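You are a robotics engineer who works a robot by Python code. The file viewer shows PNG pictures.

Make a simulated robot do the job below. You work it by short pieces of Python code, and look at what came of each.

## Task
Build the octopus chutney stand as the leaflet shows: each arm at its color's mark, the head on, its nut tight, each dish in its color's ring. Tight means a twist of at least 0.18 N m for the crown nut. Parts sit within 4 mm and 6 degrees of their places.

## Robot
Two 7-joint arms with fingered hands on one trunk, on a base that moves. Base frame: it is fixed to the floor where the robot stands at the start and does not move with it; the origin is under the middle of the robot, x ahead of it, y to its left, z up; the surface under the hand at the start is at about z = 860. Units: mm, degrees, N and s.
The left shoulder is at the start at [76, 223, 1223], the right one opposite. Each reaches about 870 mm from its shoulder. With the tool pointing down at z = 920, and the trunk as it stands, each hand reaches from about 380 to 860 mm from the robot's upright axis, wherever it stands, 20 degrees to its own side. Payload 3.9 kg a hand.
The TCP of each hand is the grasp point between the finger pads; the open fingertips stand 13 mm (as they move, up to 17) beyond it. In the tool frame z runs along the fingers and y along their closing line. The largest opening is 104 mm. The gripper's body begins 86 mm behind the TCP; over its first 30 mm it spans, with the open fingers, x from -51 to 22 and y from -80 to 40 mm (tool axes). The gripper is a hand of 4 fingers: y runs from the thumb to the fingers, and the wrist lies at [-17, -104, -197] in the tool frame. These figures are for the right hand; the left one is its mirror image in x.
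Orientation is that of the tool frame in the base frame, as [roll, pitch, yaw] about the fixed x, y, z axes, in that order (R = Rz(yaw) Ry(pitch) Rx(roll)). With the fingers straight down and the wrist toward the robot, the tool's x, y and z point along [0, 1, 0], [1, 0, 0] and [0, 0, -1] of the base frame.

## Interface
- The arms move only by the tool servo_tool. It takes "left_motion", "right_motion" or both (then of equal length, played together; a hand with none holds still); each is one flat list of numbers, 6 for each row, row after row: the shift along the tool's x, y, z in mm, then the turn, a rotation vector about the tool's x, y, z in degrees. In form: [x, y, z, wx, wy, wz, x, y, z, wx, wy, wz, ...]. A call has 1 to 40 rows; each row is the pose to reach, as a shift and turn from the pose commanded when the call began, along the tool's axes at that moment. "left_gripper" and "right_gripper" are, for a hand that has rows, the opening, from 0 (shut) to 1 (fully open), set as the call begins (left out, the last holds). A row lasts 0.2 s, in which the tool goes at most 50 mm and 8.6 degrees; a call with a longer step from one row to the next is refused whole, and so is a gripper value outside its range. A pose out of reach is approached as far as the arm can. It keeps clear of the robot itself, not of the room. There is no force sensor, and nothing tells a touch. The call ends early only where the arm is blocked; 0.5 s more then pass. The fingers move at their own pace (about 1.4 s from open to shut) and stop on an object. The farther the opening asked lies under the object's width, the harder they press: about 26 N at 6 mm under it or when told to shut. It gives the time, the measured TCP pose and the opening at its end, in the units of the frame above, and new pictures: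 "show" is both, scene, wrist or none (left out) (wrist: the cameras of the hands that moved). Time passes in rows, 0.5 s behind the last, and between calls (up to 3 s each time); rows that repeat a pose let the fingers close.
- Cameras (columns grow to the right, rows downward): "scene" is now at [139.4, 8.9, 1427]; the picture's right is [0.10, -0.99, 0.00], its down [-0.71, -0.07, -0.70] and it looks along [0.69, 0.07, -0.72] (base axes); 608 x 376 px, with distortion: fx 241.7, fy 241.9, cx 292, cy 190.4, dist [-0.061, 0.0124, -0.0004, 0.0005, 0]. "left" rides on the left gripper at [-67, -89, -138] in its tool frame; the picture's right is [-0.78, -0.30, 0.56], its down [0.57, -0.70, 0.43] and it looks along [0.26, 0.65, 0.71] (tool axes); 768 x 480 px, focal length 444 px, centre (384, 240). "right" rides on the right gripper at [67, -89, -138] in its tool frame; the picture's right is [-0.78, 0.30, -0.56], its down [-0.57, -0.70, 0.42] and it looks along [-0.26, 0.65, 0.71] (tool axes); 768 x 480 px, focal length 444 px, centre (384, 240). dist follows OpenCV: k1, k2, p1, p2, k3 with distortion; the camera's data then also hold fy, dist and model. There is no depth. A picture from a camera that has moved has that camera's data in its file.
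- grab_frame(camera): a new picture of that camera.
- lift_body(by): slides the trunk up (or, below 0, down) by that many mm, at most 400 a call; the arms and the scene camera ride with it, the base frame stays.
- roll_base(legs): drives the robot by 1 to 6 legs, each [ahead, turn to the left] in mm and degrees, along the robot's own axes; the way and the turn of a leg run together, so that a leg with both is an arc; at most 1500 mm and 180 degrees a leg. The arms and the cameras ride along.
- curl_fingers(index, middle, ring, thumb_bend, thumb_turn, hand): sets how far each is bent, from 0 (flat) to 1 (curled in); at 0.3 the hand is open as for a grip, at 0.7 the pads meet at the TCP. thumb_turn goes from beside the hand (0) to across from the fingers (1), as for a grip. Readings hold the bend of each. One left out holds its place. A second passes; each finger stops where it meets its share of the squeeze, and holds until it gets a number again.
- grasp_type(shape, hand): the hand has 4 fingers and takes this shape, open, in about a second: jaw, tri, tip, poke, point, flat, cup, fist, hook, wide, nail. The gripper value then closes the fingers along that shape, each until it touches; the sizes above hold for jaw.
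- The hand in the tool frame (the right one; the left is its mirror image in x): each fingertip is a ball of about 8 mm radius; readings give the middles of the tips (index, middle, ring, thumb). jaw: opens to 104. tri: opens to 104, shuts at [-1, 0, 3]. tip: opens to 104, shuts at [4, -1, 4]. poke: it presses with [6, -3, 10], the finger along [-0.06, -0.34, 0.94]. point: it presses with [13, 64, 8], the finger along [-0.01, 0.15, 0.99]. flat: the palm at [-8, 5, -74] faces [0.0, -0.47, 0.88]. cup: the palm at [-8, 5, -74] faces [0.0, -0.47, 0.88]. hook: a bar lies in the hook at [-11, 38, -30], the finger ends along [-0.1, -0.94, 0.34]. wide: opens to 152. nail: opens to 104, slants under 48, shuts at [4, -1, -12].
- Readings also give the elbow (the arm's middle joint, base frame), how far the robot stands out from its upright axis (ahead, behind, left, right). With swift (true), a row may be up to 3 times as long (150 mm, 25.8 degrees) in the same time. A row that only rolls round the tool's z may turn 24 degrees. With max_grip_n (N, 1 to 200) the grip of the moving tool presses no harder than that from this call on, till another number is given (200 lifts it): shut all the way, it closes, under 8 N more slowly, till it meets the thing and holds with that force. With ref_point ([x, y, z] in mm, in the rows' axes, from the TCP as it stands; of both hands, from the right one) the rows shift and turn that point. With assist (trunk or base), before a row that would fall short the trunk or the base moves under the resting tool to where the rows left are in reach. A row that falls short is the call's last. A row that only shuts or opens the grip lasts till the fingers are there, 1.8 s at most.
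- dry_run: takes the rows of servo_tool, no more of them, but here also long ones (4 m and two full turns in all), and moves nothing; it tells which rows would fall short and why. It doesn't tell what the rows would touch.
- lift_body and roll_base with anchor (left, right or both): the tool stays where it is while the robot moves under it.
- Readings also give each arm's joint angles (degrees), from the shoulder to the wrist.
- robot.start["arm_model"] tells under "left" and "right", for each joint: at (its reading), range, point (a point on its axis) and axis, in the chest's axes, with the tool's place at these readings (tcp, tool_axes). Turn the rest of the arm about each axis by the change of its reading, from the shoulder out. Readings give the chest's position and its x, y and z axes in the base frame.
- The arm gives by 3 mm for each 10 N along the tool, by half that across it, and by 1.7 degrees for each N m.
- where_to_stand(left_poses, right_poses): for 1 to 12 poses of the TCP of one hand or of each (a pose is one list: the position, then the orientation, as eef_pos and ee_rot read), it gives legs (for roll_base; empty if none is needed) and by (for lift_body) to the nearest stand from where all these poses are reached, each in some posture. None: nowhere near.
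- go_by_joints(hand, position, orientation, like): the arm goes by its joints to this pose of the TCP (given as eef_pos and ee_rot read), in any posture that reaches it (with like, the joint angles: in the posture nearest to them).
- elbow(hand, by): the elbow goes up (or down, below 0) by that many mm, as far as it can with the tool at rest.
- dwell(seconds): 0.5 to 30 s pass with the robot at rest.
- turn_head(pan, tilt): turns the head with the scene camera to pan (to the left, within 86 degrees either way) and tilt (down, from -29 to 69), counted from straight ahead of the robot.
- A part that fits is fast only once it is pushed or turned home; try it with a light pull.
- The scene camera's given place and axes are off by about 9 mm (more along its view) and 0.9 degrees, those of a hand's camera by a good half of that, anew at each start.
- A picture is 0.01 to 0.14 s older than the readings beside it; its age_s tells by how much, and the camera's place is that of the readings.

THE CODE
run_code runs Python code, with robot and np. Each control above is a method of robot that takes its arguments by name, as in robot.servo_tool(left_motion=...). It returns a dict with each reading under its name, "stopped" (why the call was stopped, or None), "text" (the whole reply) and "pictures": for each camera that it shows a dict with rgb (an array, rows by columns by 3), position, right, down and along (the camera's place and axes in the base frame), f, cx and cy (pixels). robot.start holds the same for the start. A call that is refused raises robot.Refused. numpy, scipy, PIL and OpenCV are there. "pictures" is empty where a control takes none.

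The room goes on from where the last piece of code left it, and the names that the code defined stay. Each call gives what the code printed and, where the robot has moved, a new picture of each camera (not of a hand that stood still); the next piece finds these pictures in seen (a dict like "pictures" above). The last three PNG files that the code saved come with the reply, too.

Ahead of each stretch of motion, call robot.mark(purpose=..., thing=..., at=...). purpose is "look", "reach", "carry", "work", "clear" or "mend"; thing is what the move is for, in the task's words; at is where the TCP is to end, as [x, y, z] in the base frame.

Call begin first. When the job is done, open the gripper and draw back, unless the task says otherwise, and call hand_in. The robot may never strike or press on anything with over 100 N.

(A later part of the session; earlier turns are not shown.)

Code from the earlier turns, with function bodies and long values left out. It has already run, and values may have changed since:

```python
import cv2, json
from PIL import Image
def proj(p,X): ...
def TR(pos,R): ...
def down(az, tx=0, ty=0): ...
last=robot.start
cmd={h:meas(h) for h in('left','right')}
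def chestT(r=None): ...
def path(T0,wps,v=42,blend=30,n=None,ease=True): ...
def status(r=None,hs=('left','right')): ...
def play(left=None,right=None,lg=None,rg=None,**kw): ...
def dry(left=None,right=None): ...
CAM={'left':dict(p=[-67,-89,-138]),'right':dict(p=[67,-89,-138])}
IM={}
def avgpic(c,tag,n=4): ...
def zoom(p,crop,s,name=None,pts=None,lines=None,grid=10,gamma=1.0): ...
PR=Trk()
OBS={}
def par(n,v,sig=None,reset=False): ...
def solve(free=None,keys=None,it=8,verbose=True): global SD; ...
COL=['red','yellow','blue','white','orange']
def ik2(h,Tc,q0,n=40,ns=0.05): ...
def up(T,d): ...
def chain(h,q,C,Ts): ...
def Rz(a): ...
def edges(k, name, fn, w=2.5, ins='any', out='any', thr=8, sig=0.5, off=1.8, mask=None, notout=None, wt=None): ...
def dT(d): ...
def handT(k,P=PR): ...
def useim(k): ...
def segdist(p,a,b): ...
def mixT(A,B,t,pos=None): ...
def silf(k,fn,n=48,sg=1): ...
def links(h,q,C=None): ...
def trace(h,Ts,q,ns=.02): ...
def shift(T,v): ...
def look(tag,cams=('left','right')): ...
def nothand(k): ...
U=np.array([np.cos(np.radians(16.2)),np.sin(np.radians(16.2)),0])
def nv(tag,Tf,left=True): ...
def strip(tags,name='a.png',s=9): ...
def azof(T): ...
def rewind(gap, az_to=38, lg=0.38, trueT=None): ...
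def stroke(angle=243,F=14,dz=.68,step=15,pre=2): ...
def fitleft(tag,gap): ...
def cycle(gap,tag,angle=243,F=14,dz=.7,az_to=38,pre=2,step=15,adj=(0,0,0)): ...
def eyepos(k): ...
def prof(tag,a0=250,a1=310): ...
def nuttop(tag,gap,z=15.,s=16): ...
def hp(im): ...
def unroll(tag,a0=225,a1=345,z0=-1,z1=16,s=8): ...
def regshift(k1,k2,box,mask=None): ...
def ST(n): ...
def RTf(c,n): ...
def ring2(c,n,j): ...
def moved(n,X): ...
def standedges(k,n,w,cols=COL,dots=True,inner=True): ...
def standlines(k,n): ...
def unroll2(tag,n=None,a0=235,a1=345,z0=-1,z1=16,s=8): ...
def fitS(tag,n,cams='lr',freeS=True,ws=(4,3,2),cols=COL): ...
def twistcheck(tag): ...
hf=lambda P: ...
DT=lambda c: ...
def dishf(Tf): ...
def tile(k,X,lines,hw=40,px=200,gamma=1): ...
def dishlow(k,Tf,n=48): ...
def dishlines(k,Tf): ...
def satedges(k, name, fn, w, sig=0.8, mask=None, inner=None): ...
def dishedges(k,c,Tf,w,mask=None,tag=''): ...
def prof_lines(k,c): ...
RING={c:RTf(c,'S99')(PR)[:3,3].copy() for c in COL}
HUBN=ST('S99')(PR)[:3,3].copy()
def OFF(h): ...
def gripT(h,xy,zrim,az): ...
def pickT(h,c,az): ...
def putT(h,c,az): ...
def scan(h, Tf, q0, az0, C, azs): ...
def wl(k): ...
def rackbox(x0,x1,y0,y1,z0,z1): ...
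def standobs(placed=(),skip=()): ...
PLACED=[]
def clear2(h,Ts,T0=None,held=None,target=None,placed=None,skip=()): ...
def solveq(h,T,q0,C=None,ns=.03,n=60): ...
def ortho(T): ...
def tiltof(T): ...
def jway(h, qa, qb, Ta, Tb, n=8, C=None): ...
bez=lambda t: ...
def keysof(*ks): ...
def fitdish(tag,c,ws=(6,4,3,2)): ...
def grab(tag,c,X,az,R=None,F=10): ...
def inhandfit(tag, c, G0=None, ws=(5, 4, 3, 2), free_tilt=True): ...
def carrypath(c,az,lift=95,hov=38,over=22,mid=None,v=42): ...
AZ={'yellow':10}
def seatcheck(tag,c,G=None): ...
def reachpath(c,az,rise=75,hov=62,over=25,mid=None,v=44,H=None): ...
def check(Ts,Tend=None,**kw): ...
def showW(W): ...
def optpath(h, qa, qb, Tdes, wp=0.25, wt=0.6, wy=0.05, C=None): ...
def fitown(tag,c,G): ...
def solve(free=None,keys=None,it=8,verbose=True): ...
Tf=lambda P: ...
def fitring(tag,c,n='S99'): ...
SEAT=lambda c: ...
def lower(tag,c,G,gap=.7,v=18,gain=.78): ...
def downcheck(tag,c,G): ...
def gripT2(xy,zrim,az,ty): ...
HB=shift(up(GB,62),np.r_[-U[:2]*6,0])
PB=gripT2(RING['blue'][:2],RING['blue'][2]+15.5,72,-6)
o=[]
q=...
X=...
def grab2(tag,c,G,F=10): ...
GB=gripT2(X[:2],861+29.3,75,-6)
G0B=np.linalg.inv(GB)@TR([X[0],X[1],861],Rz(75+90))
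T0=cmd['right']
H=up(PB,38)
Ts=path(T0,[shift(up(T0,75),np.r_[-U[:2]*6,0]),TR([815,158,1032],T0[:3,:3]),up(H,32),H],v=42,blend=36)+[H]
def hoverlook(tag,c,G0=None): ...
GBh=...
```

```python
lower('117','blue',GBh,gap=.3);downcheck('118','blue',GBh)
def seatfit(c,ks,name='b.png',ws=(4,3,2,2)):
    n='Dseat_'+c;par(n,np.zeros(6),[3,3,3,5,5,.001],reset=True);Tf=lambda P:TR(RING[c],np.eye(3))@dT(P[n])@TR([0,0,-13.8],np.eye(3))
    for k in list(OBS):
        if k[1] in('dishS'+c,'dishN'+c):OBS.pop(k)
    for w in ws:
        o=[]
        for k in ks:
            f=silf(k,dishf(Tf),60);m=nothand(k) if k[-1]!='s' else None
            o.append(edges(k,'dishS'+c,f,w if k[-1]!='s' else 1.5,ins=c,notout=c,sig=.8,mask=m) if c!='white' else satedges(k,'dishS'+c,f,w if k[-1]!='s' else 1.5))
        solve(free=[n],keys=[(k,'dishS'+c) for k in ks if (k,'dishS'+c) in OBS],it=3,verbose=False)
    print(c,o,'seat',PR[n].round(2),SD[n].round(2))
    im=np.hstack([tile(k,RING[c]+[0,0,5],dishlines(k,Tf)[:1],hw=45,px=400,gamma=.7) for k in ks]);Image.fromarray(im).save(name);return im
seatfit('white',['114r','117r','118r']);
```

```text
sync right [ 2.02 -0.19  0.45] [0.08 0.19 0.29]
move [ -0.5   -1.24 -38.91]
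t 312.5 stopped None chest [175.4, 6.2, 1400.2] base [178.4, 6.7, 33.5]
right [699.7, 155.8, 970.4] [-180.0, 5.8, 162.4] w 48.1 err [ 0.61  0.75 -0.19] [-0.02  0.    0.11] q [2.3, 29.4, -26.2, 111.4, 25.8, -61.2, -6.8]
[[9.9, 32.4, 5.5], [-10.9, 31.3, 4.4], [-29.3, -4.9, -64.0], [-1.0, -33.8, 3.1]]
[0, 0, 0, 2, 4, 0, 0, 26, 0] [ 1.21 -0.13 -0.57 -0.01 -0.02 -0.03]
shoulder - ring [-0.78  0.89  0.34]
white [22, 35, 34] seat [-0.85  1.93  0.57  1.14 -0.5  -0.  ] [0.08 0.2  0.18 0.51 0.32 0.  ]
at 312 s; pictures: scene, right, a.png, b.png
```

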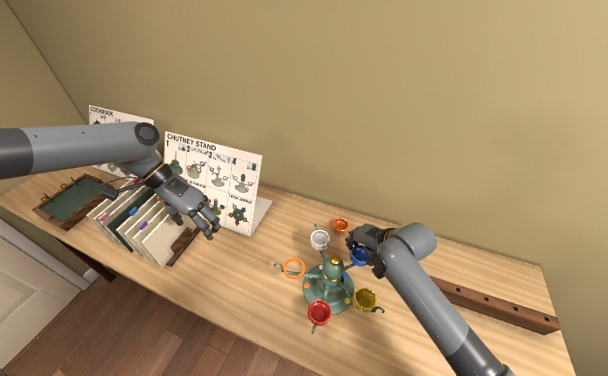

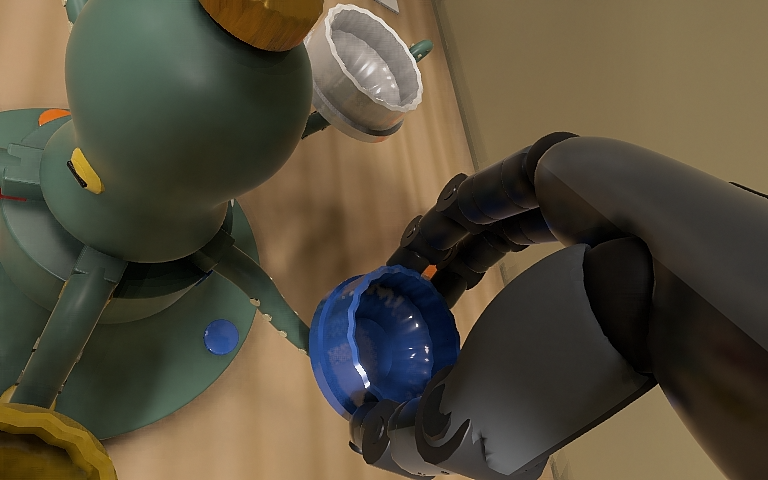

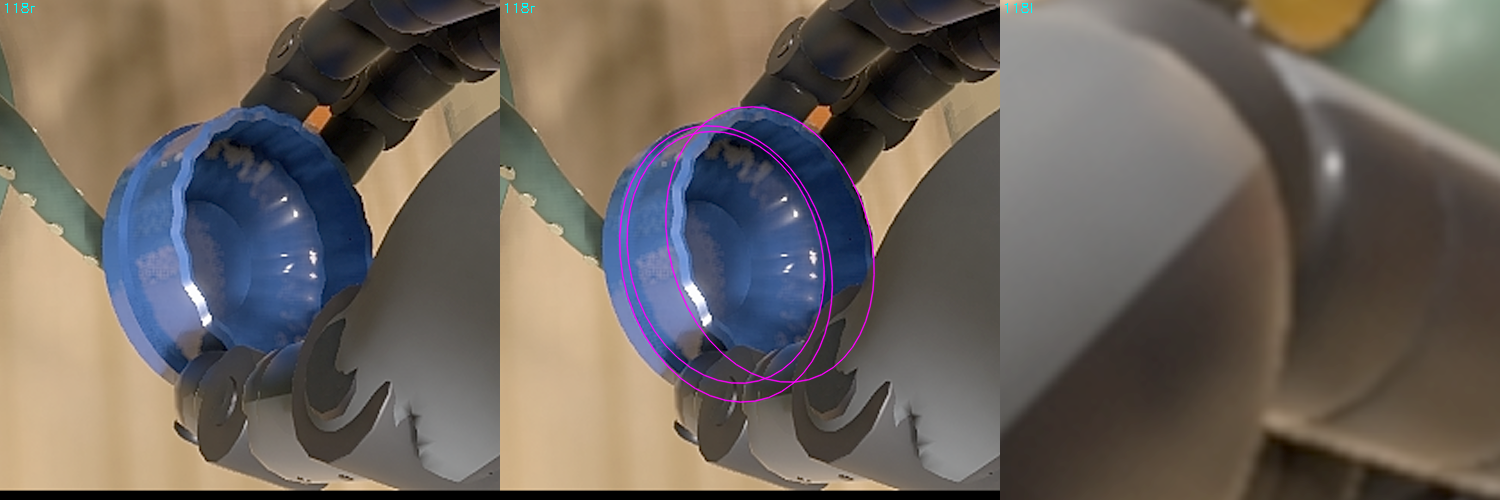

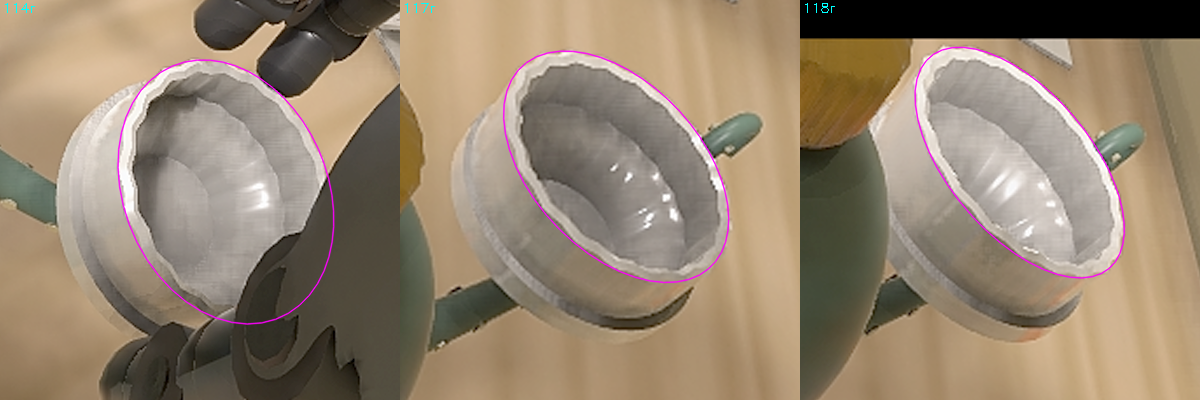

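```python
robot.mark(purpose='clear',thing='blue dish',at=[float(x) for x in up(cmd['right'],60)[:3,3]])
play(right=[cmd['right']]*2,rg=.68);status(hs=['right']);look('119',cams=('right',));PLACED.append('blue');seatcheck('119','blue')
AZ['orange']=55;GO=pickT('right','orange',55);HO=up(GO,62);T0=cmd['right']
Ts=path(T0,[up(T0,68),TR([775,240,1036],down(60,0,-2)),up(HO,45),HO],v=42,blend=30)+[HO]
ok=check(Ts,GO,target='orange');print(np.array([T[:3,3] for T in Ts]).round().astype(int).T)
PO=putT('right','orange',35);print(clear2('right',[PO],T0=up(PO,40),held='orange',skip=('orange',)).ravel(),dry(right=Ts+[GO,up(GO,150),up(PO,70),PO])['text'][:300])
```

```text
t 313.9 stopped None chest [175.5, 6.3, 1400.2] base [178.4, 6.7, 33.5]
right [699.9, 155.9, 970.4] [-180.0, 5.8, 162.4] w 70.4 err [ 0.81  0.85 -0.19] [-0.02  0.    0.11] q [2.3, 29.4, -26.2, 111.4, 25.8, -61.2, -6.8]
[0, 0, 0, 2, 4, 0, 0, 26, 0] [ 1.12 -0.07 -0.55  0.01 -0.    0.01]
[10] seat [-0.27  1.04  0.37 -0.02  0.95  0.  ] [1.87 1.35 1.88 2.14 1.66 0.  ]
10 clear [[  8  23  45  52  55  66  78  80  77  77  24]
 [153 163 183 203 220 237 249 252 249 249 212]
 [188 185 156 124  91  63  42  38  38  38  38]]
[[ 0  0  0  0  0  0  0  0  0  0  0]
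 [30 26 31 39 47 44 41 40 40 40 36]] [ 35.  13. -34.  53.  26. -40.   8.]
in reach
[[ 699  701  723  747  772  793  809  812  812  812]
 [ 155  158  182  209  236  261  279  283  283  283]
 [ 989 1025 1038 1037 1033 1016  989  962  950  950]]
[ 13 346 300] every row is in reach
right fingertips at the last pose, as now bent (base frame): [[567.0, 313.0, 988.0], [580.0, 295.0, 988.0], [550.0, 251.0, 1046.0], [502.0, 254.0, 989.0]]
at 314 s; pictures: scene, right, a.png
```

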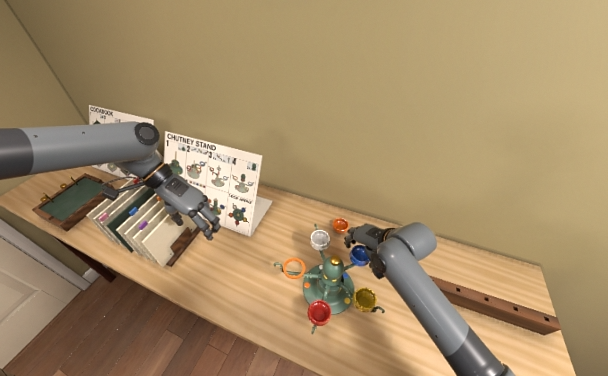

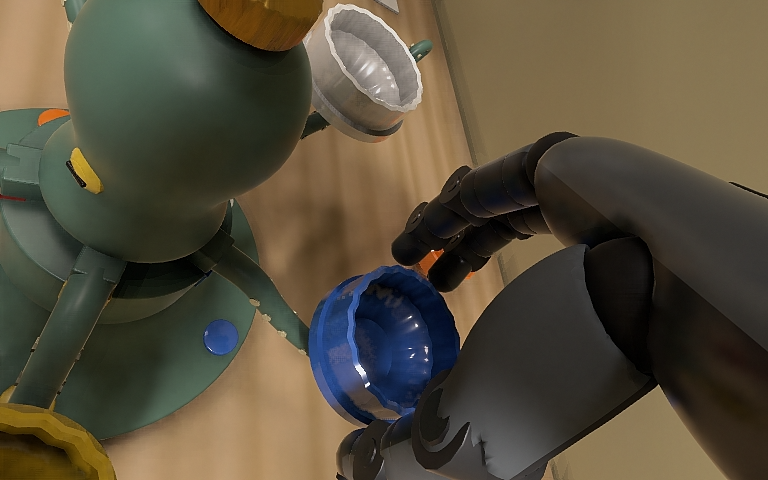

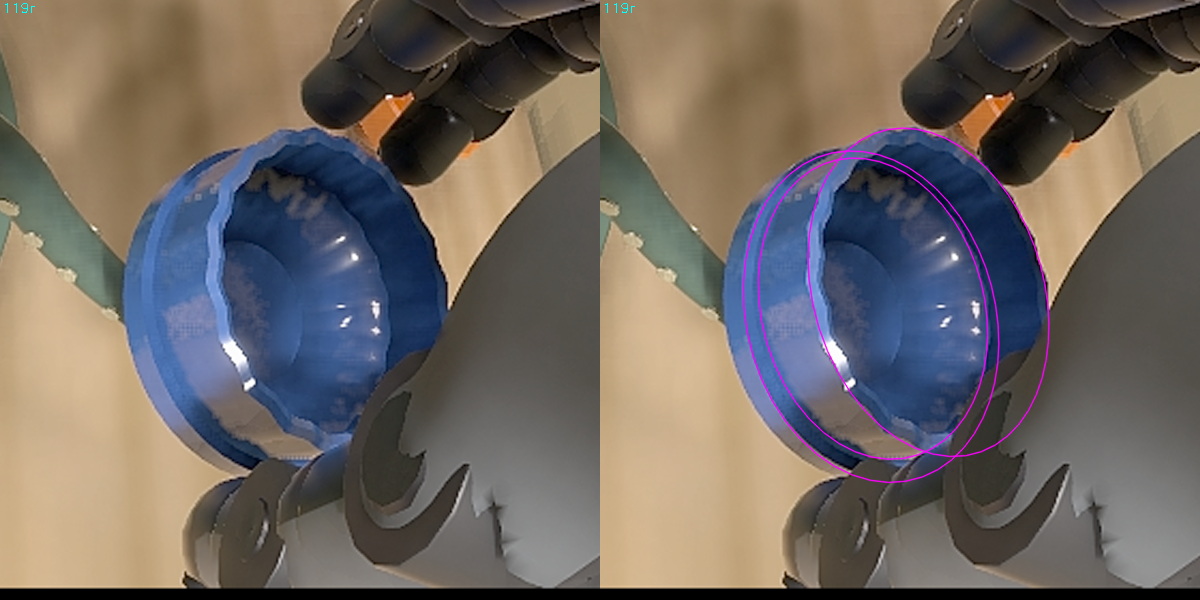

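```python
AZ['orange']=66;GO=pickT('right','orange',66);HO=up(GO,62);T0=cmd['right']
Ts=path(T0,[up(T0,68),TR([775,240,1036],down(68,0,-2)),up(HO,45),HO],v=42,blend=30)+[HO]
if check(Ts,GO,target='orange') and dry(right=Ts+[GO,up(GO,150),up(PO,70),PO])['text'].startswith('every'):
    robot.mark(purpose='reach',thing='orange dish',at=[float(x) for x in GO[:3,3]])
    play(right=Ts);status(hs=['right']);look('120');avgpic('scene','120');X=fitdish('120','orange')
```

```text
10 clear [[  8  23  45  52  56  67  80  82  79  79  36]
 [153 163 182 201 217 233 246 248 245 245 206]
 [188 185 157 124  92  63  42  38  38  38  38]]
[[ 0  0  0  0  0  0  0  0  0  0  0]
 [30 26 31 40 48 47 44 42 42 42 38]] [ 37.  15. -34.  51.  41. -41. -11.]
in reach
t 316.3 stopped None chest [175.6, 6.5, 1400.2] base [178.4, 6.7, 33.5]
right [809.7, 284.3, 950.4] [180.0, 0.1, 156.0] w 70.6 err [-2.04  1.13  0.9 ] [-0.04 -0.09 -0.  ] q [33.5, 16.3, -27.1, 66.2, 34.1, -52.6, -7.9]
[12, 12] dish [812.45 281.42 861.02] vs prior [ 0.86 -0.17] hand-cmd [-1.66  0.54  0.5 ]
at 316 s; pictures: scene, right, a.png
```

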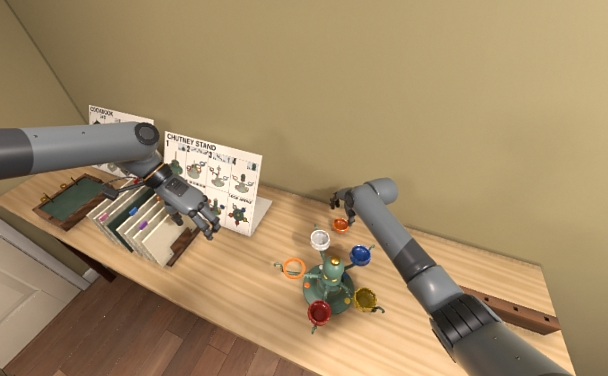

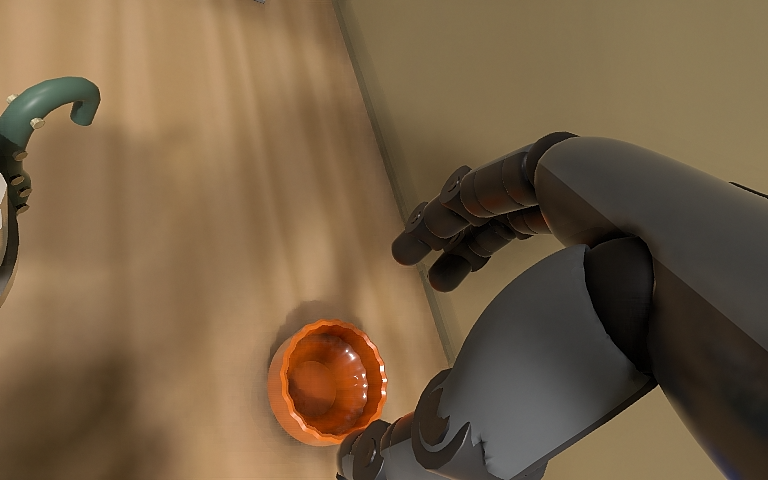

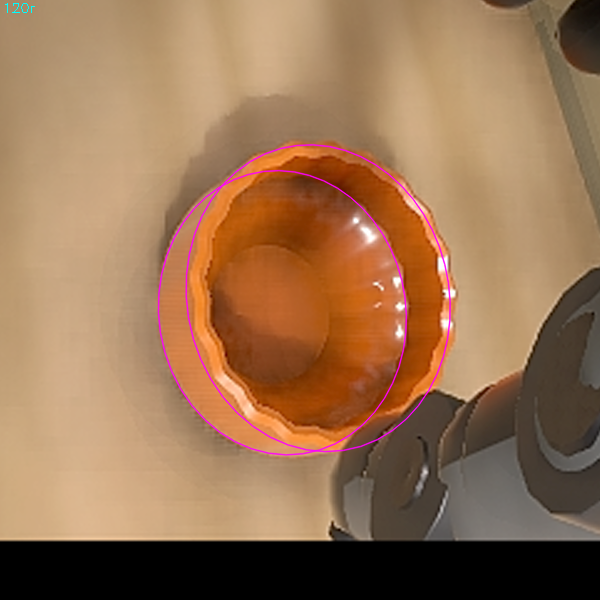

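```python
PR['D_orange'][:2]=X[:2];GO=gripT('right',X[:2],861+29.3,66);grab2('120','orange',GO)
look('121',cams=('right',));GOh=inhandfit('121','orange')
T0=cmd['right'];PO=putT('right','orange',38);H=up(PO,38)
Ts=path(T0,[up(T0,100),TR([755,296,1058],down(60)),TR([620,305,1060],down(47)),up(H,22),H],v=42,blend=36)+[H]
ok=check(Ts,PO,held='orange');print(np.array([T[:3,3] for T in Ts]).round().astype(int).T)
```

```text
[ 37 206  37]
t 319.0 stopped None chest [175.6, 6.5, 1400.2] base [178.4, 6.7, 33.5]
right [811.4, 282.0, 886.1] [180.0, 0.1, 156.0] w 48.9 err [-1.2 -1.  -1.4] [-0.04 -0.09 -0.  ] q [36.1, 12.7, -28.8, 51.3, 37.4, -42.2, -13.8]
[[10.4, 32.2, 4.1], [-11.1, 30.6, 3.8], [-29.6, -6.8, -60.5], [-0.1, -34.9, 2.7]] [0.52, 0.52, 0.99, 0.51, 1.0]
[8, 2] in hand [-0.72 -0.97  1.05 -1.41  1.92 -0.  ] [0.69 0.94 0.93 1.1  1.26 0.  ] rim centre [-0.24 -1.25 -3.82]
13 clear [[ 42  63  81  70  61  46  42  44  48  47  33  25  25   1]
 [211 229 251 268 285 304 319 331 343 352 358 357 357 347]
 [ 37  37  39  48  69  97 133 170 209 247 281 300 300 300]]
[[ 0  0  0  0  0  0  0  0  0  0  0  0  0  0]
 [37 40 41 42 42 40 38 35 32 28 27 29 29 35]] [  9.  12. -55. 107. -16. -80.  55.]
in reach
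[[ 813  813  807  787  759  722  682  643  604  566  540  539  539]
 [ 283  283  284  289  294  298  301  303  299  288  280  280  280]
 [ 907  947  986 1019 1047 1058 1059 1060 1058 1054 1044 1030 1030]]
at 319 s; pictures: scene, right, a.png
```

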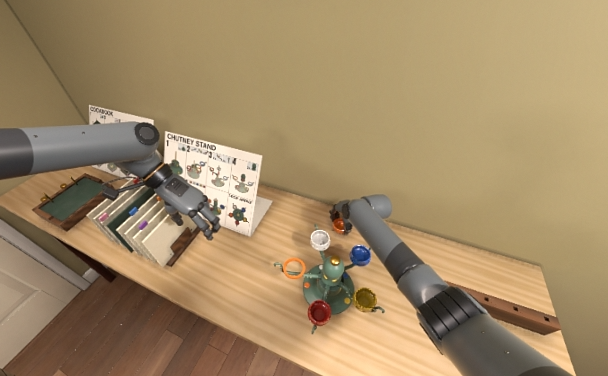

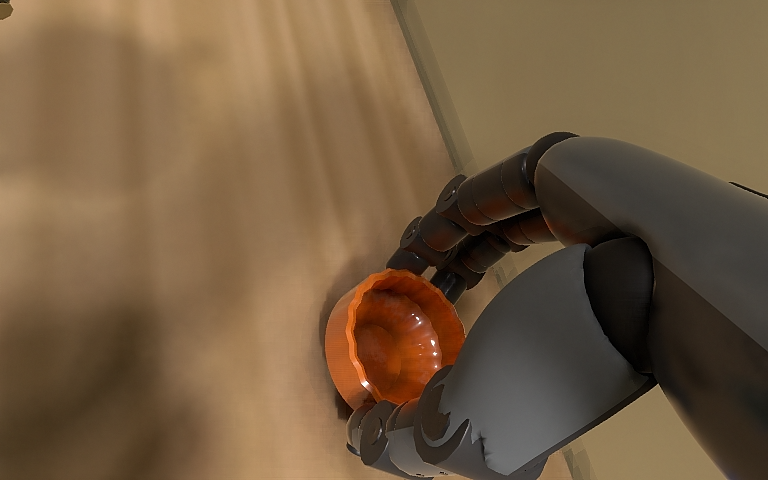

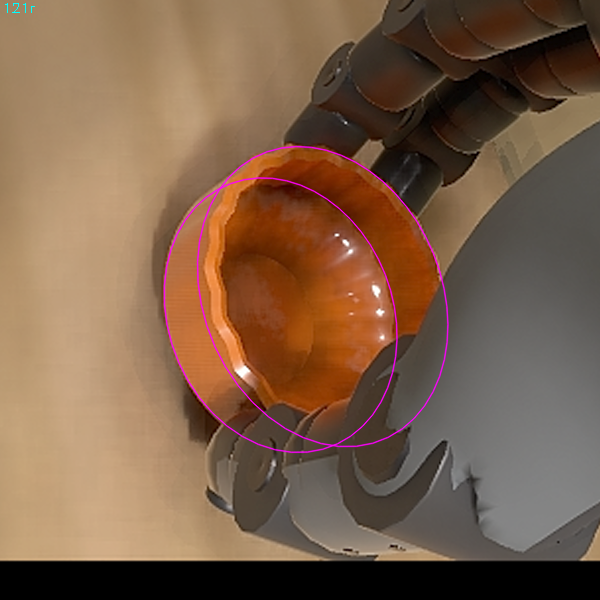

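```python
q=np.array(last['right_joint angles']);o=[];NT=np.r_[HUBN[:2],1044]
for T in Ts+[PO]:
    q,e,m=ik2('right',np.linalg.inv(chestT())@T,q,n=14,ns=.02);Lk=links('right',q);o.append(round(min(segdist(NT,Lk[i],Lk[i+1]) for i in range(5))))
print(o)
if ok and min(o)>110:
    robot.mark(purpose='carry',thing='orange dish',at=[float(x) for x in PO[:3,3]])
    play(right=Ts);status(hs=['right']);GOh=hoverlook('122','orange')
```

```text
[130, 150, 169, 177, 182, 179, 177, 175, 176, 183, 188, 177, 177, 149]
t 322.1 stopped None chest [175.2, 6.4, 1399.8] base [178.4, 6.7, 33.5]
right [537.9, 280.2, 1030.3] [179.9, -0.1, 128.3] w 48.8 err [-0.76  0.29 -0.1 ] [ 0.14 -0.02  0.3 ] q [11.5, 12.8, -54.9, 112.6, -13.6, -86.4, 54.5]
[0, 0, 0, 0, 2, 0, 0] [-0.23 -0.15 -0.05  0.01 -0.02  0.  ]
[9, 10] in hand [ 0.31 -1.01  1.18 -2.48 -0.51 -0.  ] [0.58 0.79 0.76 1.01 1.02 0.  ] rim centre [-0.45 -1.76 -3.95]
own ring [10, 32] [-0.78 -0.4   0.44 -0.   -0.01 -0.  ] shoulder - ring [ 0.37 -0.52 38.1 ]
tilt 2.6
at 322 s; pictures: scene, right, a.png
```

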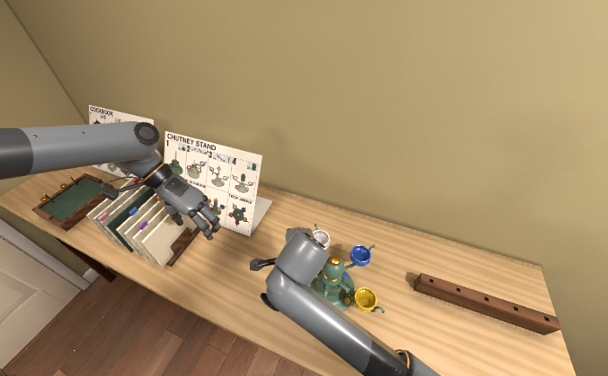

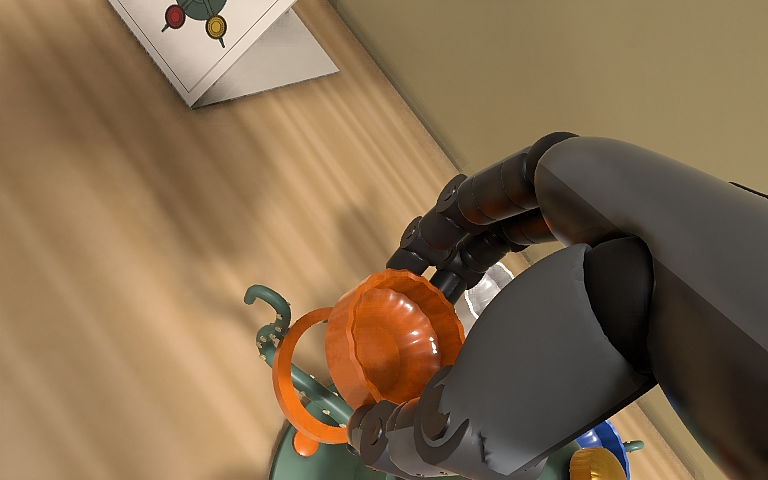

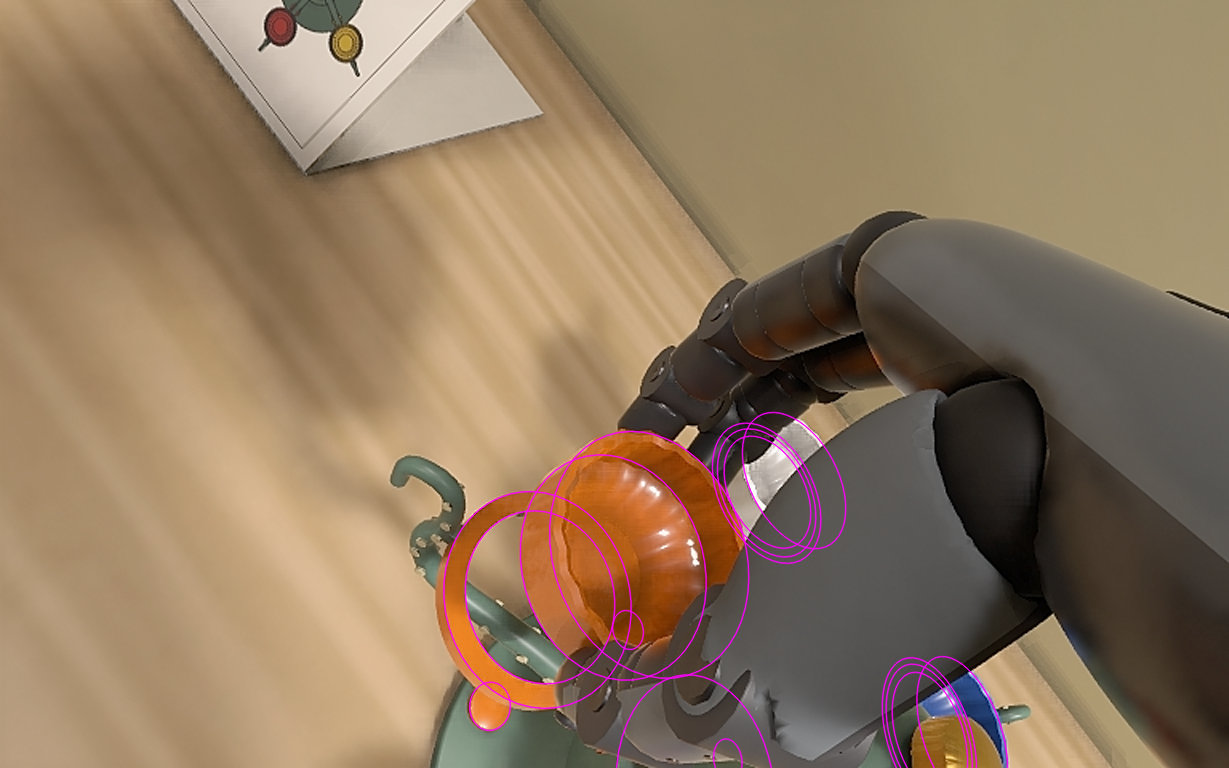

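```python
lower('122','orange',GOh,gap=.6);downcheck('123','orange',GOh)
```

```text
sync right [ 0.16 -0.94 -1.06] [ 0.08 -0.02  0.21]
move [ -0.29   0.4  -37.5 ]
t 323.1 stopped None chest [175.5, 6.5, 1399.8] base [178.4, 6.7, 33.5]
right [539.5, 281.0, 992.4] [180.0, -0.1, 128.3] w 48.8 err [0.97 1.62 0.56] [-0.01  0.08  0.09] q [9.9, 13.4, -55.9, 107.7, -15.0, -80.4, 56.6]
[[10.4, 32.2, 4.1], [-11.1, 30.6, 3.8], [-30.7, -5.2, -64.1], [-0.1, -34.9, 2.7]]
[0, 0, 0, 0, 0, 0, 3] [-0.19 -0.2  -0.14 -0.   -0.01  0.01]
shoulder - ring [1.67 0.79 0.72]
at 323 s; pictures: scene, right, a.png
```

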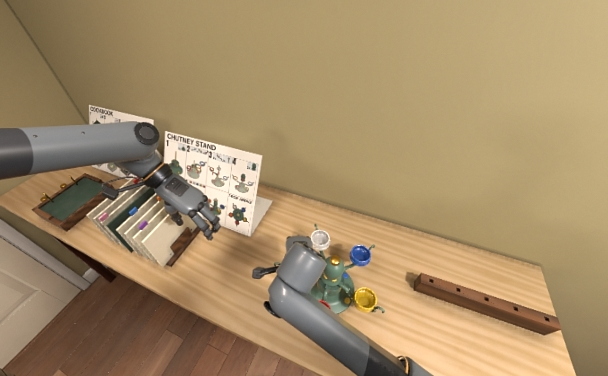

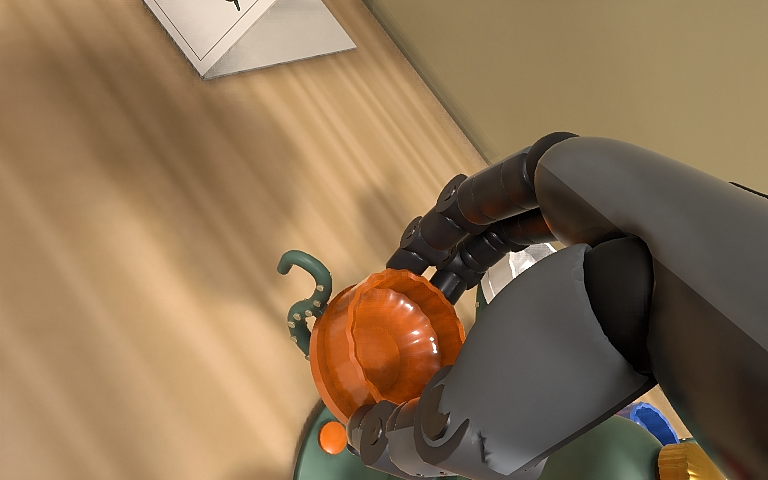

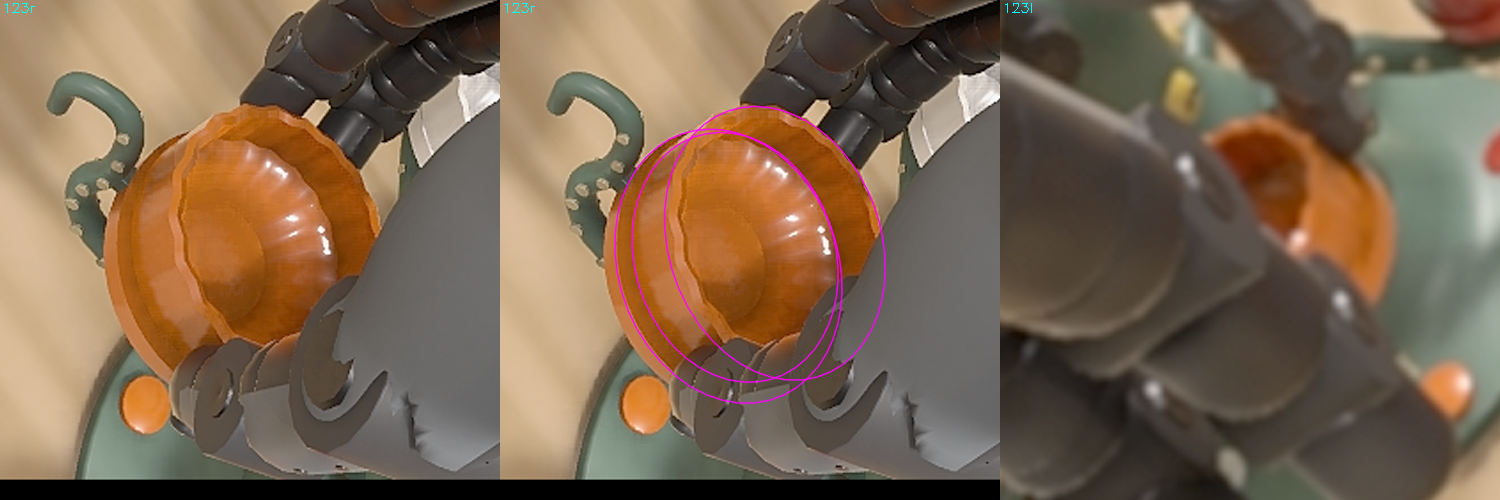

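```python
robot.mark(purpose='clear',thing='orange dish',at=[float(x) for x in up(cmd['right'],80)[:3,3]])
play(right=[cmd['right']]*2,rg=.68);status(hs=['right']);look('124');PLACED.append('orange');seatcheck('124','orange')
def camat(T):
    C=T@CAM['right']@dT(PR['cam_right']);return dict(position=C[:3,3],right=C[:3,0],down=C[:3,1],along=C[:3,2],f=444,cx=384,cy=240)
qR=np.array(last['right_joint angles'])
for pos,az,tx in(((610,-10,1120),50,0),((620,0,1120),55,-10),((640,0,1110),60,-15),((600,20,1130),40,-10),((640,-20,1120),65,-15)):
    T=TR(pos,down(az,tx));res,q=chain('right',qR,chestT(),[up(cmd['right'],95),TR([585,150,1115],down(45,tx/2)),T])
    print(pos,az,tx,res,q.round(),proj(camat(T),np.array([RING[c]+[0,0,10] for c in COL])).round().astype(int).tolist())
```

```text
t 324.7 stopped None chest [175.5, 6.4, 1399.8] base [178.4, 6.7, 33.5]
right [539.7, 280.9, 992.2] [180.0, -0.1, 128.3] w 70.3 err [1.17 1.52 0.36] [-0.01  0.08  0.09] q [9.9, 13.4, -55.9, 107.7, -15.0, -80.4, 56.6]
[0, 0, 0, 0, 0, 0, 3] [-0.25 -0.29 -0.16 -0.   -0.01  0.01]
[17] seat [ 1.    0.35  0.67  1.71 -0.51 -0.  ] [2.14 0.38 2.02 1.66 2.09 0.  ]
(610, -10, 1120) 50 0 [(0, 20), (0, 3), (109, 0)] [-32.  26.  -1. 144.  25. -83.   4.] [[29, 174], [211, 272], [325, 187], [266, 62], [104, 5]]
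(620, 0, 1120) 55 -10 [(0, 20), (0, 2), (116, 0)] [-46.  50.   5. 144.  32. -50.  14.] [[-4, 213], [181, 321], [305, 242], [252, 123], [98, 59]]
(640, 0, 1110) 60 -15 [(0, 20), (0, 1), (53, 0)] [-47.  60.   7. 144.  39. -34.  12.] [[-34, 204], [150, 328], [292, 258], [246, 140], [94, 66]]
(600, 20, 1130) 40 -10 [(0, 20), (0, 2), (157, 0)] [-43.  39. -13. 144.   2. -63.  29.] [[-50, 295], [184, 362], [280, 245], [196, 125], [11, 89]]
(640, -20, 1120) 65 -15 [(0, 20), (0, 1), (59, 0)] [-49.  55.  17. 144.  60. -39.  -8.] [[11, 185], [162, 305], [298, 255], [264, 146], [131, 72]]
at 325 s; pictures: scene, right, a.png
```

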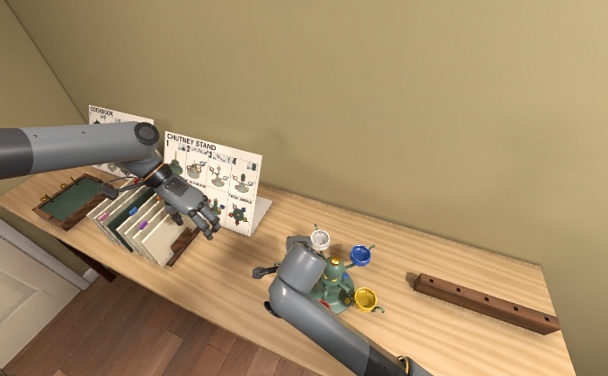

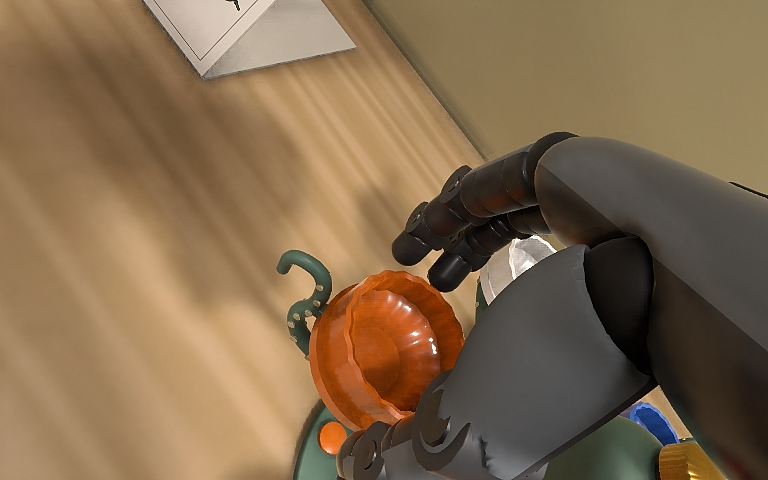

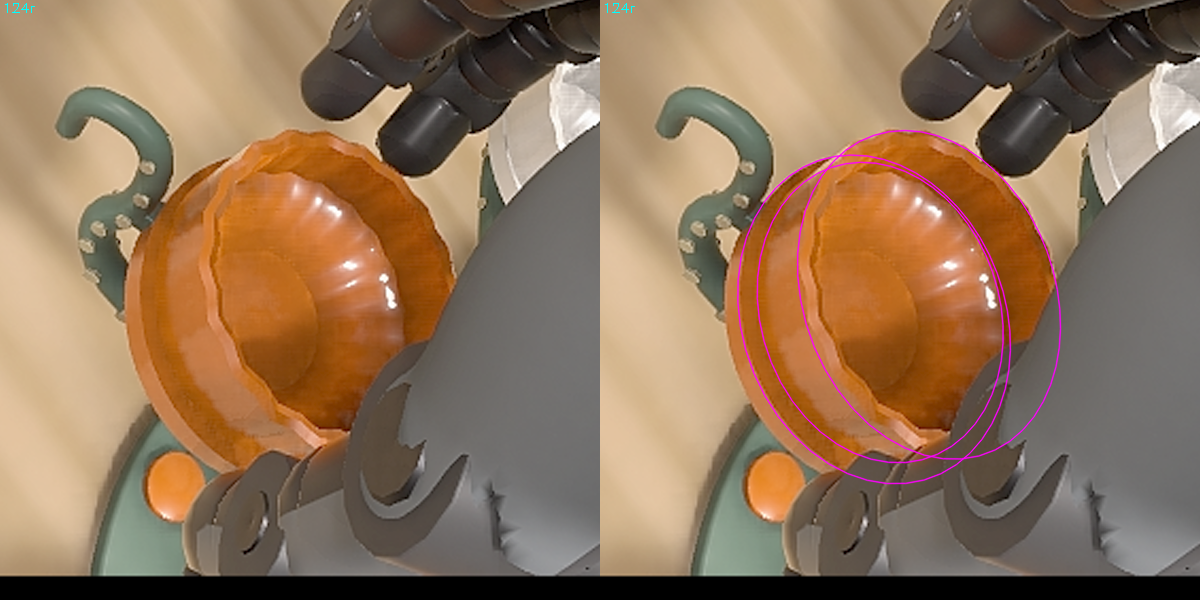

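```python
T0=cmd['right']
for pos,az,tx in(((710,10,1090),85,0),((720,20,1090),92,0),((700,0,1080),80,0),((740,40,1090),100,0),((730,0,1070),90,0)):
    T=TR(pos,down(az,tx));Ts=path(T0,[up(T0,92),TR([640,160,1100],down((38+az)/2,tx/2)),T],v=44,blend=35)+[T];o=trace('right',Ts,qR)
    print(pos,az,tx,o[0][:,0].max(),o[0][:,1].min(),o[1].round(),clear2('right',Ts)[0],proj(camat(T),np.array([RING[c]+[0,0,10] for c in COL])).round().astype(int).tolist())
```

```text
(710, 10, 1090) 85 0 0 9 [-10.  56.   3. 128.  73. -70. -25.] [  8  26  61  49  43  51  59  75 100 115 124 128] [[76, 59], [157, 208], [337, 210], [350, 90], [231, -18]]
(720, 20, 1090) 92 0 0 10 [ -5.  58.   0. 123.  79. -71. -32.] [  8  26  61  49  43  50  58  72  97 112 120 123] [[105, 56], [159, 202], [341, 222], [368, 107], [261, -4]]
(700, 0, 1080) 80 0 0 8 [-16.  54.   4. 131.  68. -68. -21.] [  8  27  62  49  43  52  60  75 101 111 121 126] [[64, 51], [165, 202], [343, 193], [345, 69], [216, -39]]
(740, 40, 1090) 100 0 0 11 [  5.  58.  -6. 116.  85. -74. -40.] [  8  26  61  52  43  45  54  62  79 102 107 110 112] [[117, 48], [141, 190], [329, 232], [375, 123], [279, 7]]
(730, 0, 1070) 90 0 0 10 [ -8.  58.   1. 121.  79. -69. -35.] [  8  25  59  52  43  47  56  66  86  99 106 116 121] [[100, 12], [164, 157], [348, 181], [370, 69], [258, -46]]
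at 325 s; pictures: none, as the robot has not moved
```

```python
T=TR((705,25,1115),down(78,0));Ts=path(T0,[up(T0,96),TR([640,165,1108],down(58,0)),T],v=44,blend=35)+[T]
print(proj(camat(T),np.array([RING[c]+[0,0,10] for c in COL])).round().astype(int).tolist())
if check(Ts):
    robot.mark(purpose='clear',thing='orange dish',at=[float(x) for x in T[:3,3]])
    play(right=Ts);status();look('125');avgpic('scene','125')
    for k in('125r','125l'):useim(k)
    par('S125',PR['S99'].copy(),[2,2,.2,.3,.3,2],reset=True)
    for w in(4,3,2):
        o=[standedges(k,'S125',w,cols=[]) for k in('125r','125l')];solve(free=['S125','e_125r','e_125l'],keys=keysof('125r','125l'),it=3,verbose=False)
    print(o,PR['S125'].round(2),PR['S99'].round(2))
    zoom(IM['125r'],(0,0,480,330),3,'a.png',lines=[dishlines('125r',SEAT(x))[0] for x in COL],grid=0,gamma=.8)
    zoom(IM['125s'],(255,205,400,345),7,'b.png',grid=0)
```

```text
[[16, 108], [121, 259], [304, 233], [306, 104], [170, 5]]
12 clear [[  8  26  61  57  49  52  67  80 103 129 139 143]
 [349 359 372 345 310 277 248 223 204 195 193 193]
 [301 301 293 277 260 243 232 225 220 216 214 214]]
[[ 0  0  0  0  0  0  0  0  0  0  0  0]
 [32 25 21 18 13 11  9  8  9 10 12 12]] [ -9.  52.   3. 132.  66. -73. -14.]
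in reach
t 327.5 stopped None chest [176.1, 6.5, 1398.3] base [178.4, 6.7, 33.5]
left [411.0, 492.1, 1120.4] [179.9, 0.0, 19.8] w 79.7 err [1.  2.1 0.4] [-0.09 -0.03 -0.2 ] q [83.4, 88.2, -97.1, 108.0, 139.0, -60.9, -88.7]
right [703.5, 24.5, 1114.3] [-179.9, -0.1, 167.9] w 70.3 err [-1.5 -0.5 -0.7] [-0.08  0.12 -0.1 ] q [-8.1, 44.4, 5.4, 132.9, 62.6, -80.1, -16.6]
[[10, 0, 8, 3, 0, 26, 12], [2, 2, 0, 0, 0, 7, 10]] [-4.11  4.21 -0.45 -0.13 -0.13 -4.93] [-5.07  4.37 -0.4  -0.1  -0.08 -5.09]
at 328 s; pictures: scene, right, a.png, b.png
```

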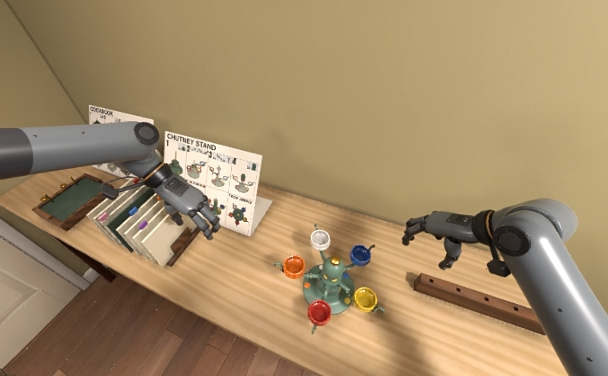

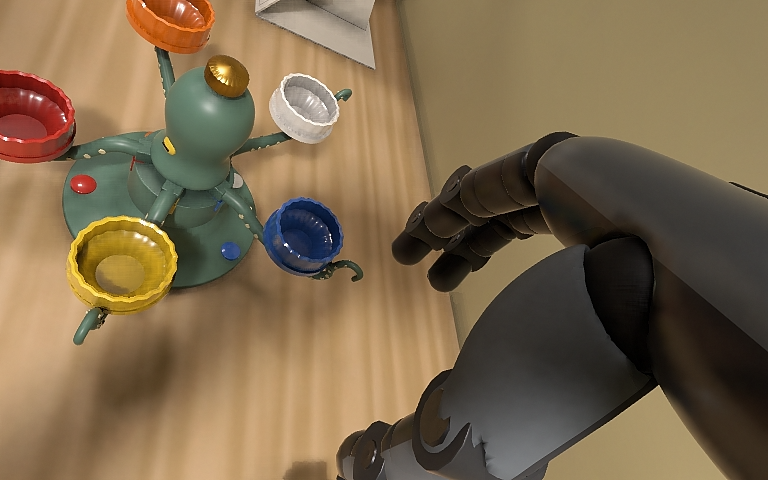

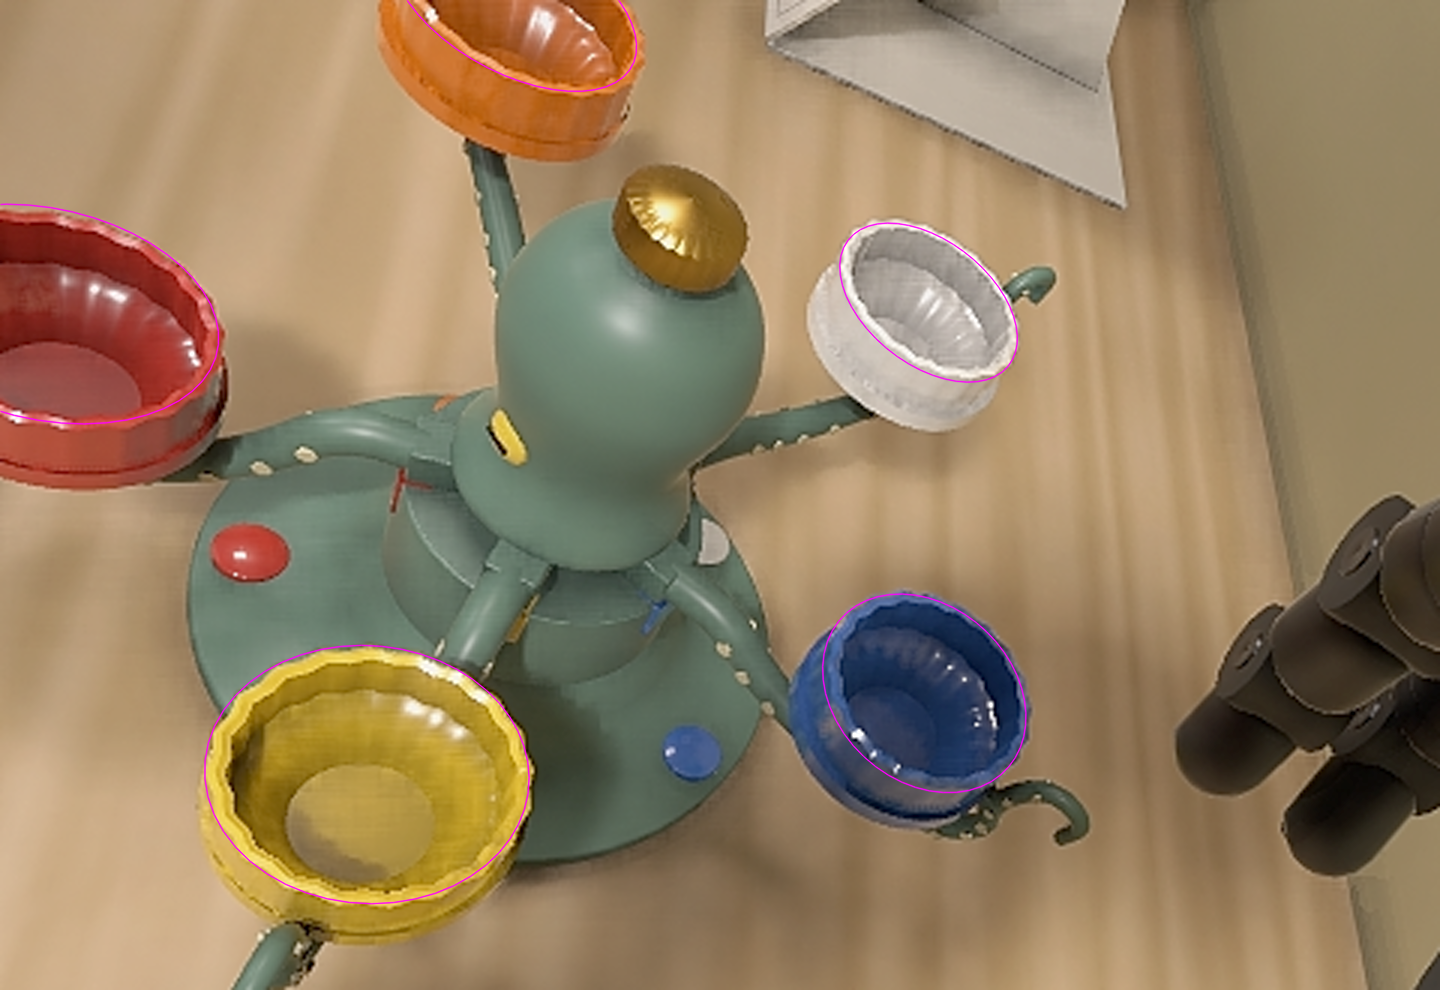

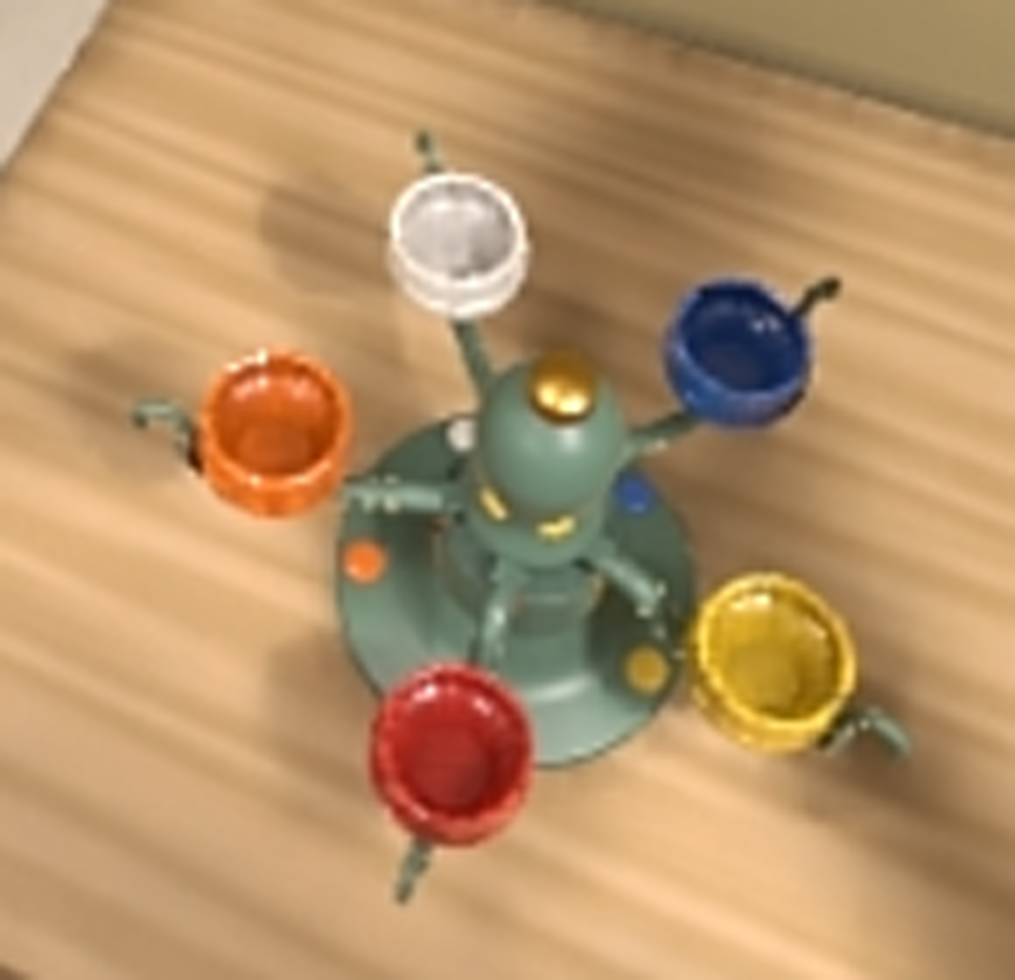

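```python
for k in('125r','125l'):
    for kk in keysof(k):OBS.pop(kk)
    PR['e_'+k][:]=0
    for w in(4,3,2):
        standedges(k,'S99',w,cols=[]);solve(free=['e_'+k],keys=keysof(k),it=3,verbose=False)
ims=[seatfit(c,ks) for c,ks in(('red',['109r','125r','125l']),('yellow',['104r','125r','125l']),('blue',['119r','125r','122r']),('white',['114r','117r','125r']),('orange',['124r','125r','125l']))]
Image.fromarray(cv2.resize(np.vstack(ims),None,fx=.6,fy=.6,interpolation=cv2.INTER_AREA)).save('b.png')
```

```text
red [20, 12, 30] seat [-0.64  0.3   0.45  2.81  2.6  -0.  ] [0.16 0.17 0.17 0.64 0.72 0.  ]
yellow [14, 29, 24] seat [ 0.05 -0.   -0.3   3.8  -0.16 -0.  ] [0.13 0.16 0.24 0.68 0.74 0.  ]
blue [12, 26, 7] seat [-0.05  1.05  0.43 -1.41  1.85  0.  ] [0.28 0.24 0.35 0.83 0.84 0.  ]
white [22, 35, 34] seat [-0.77  1.53  0.88  0.68 -0.56 -0.  ] [0.08 0.23 0.23 0.68 0.41 0.  ]
orange [20, 5, 7] seat [0.84 0.03 1.24 1.02 0.74 0.  ] [0.26 0.18 0.38 0.87 0.94 0.  ]
at 328 s; pictures: b.png
```

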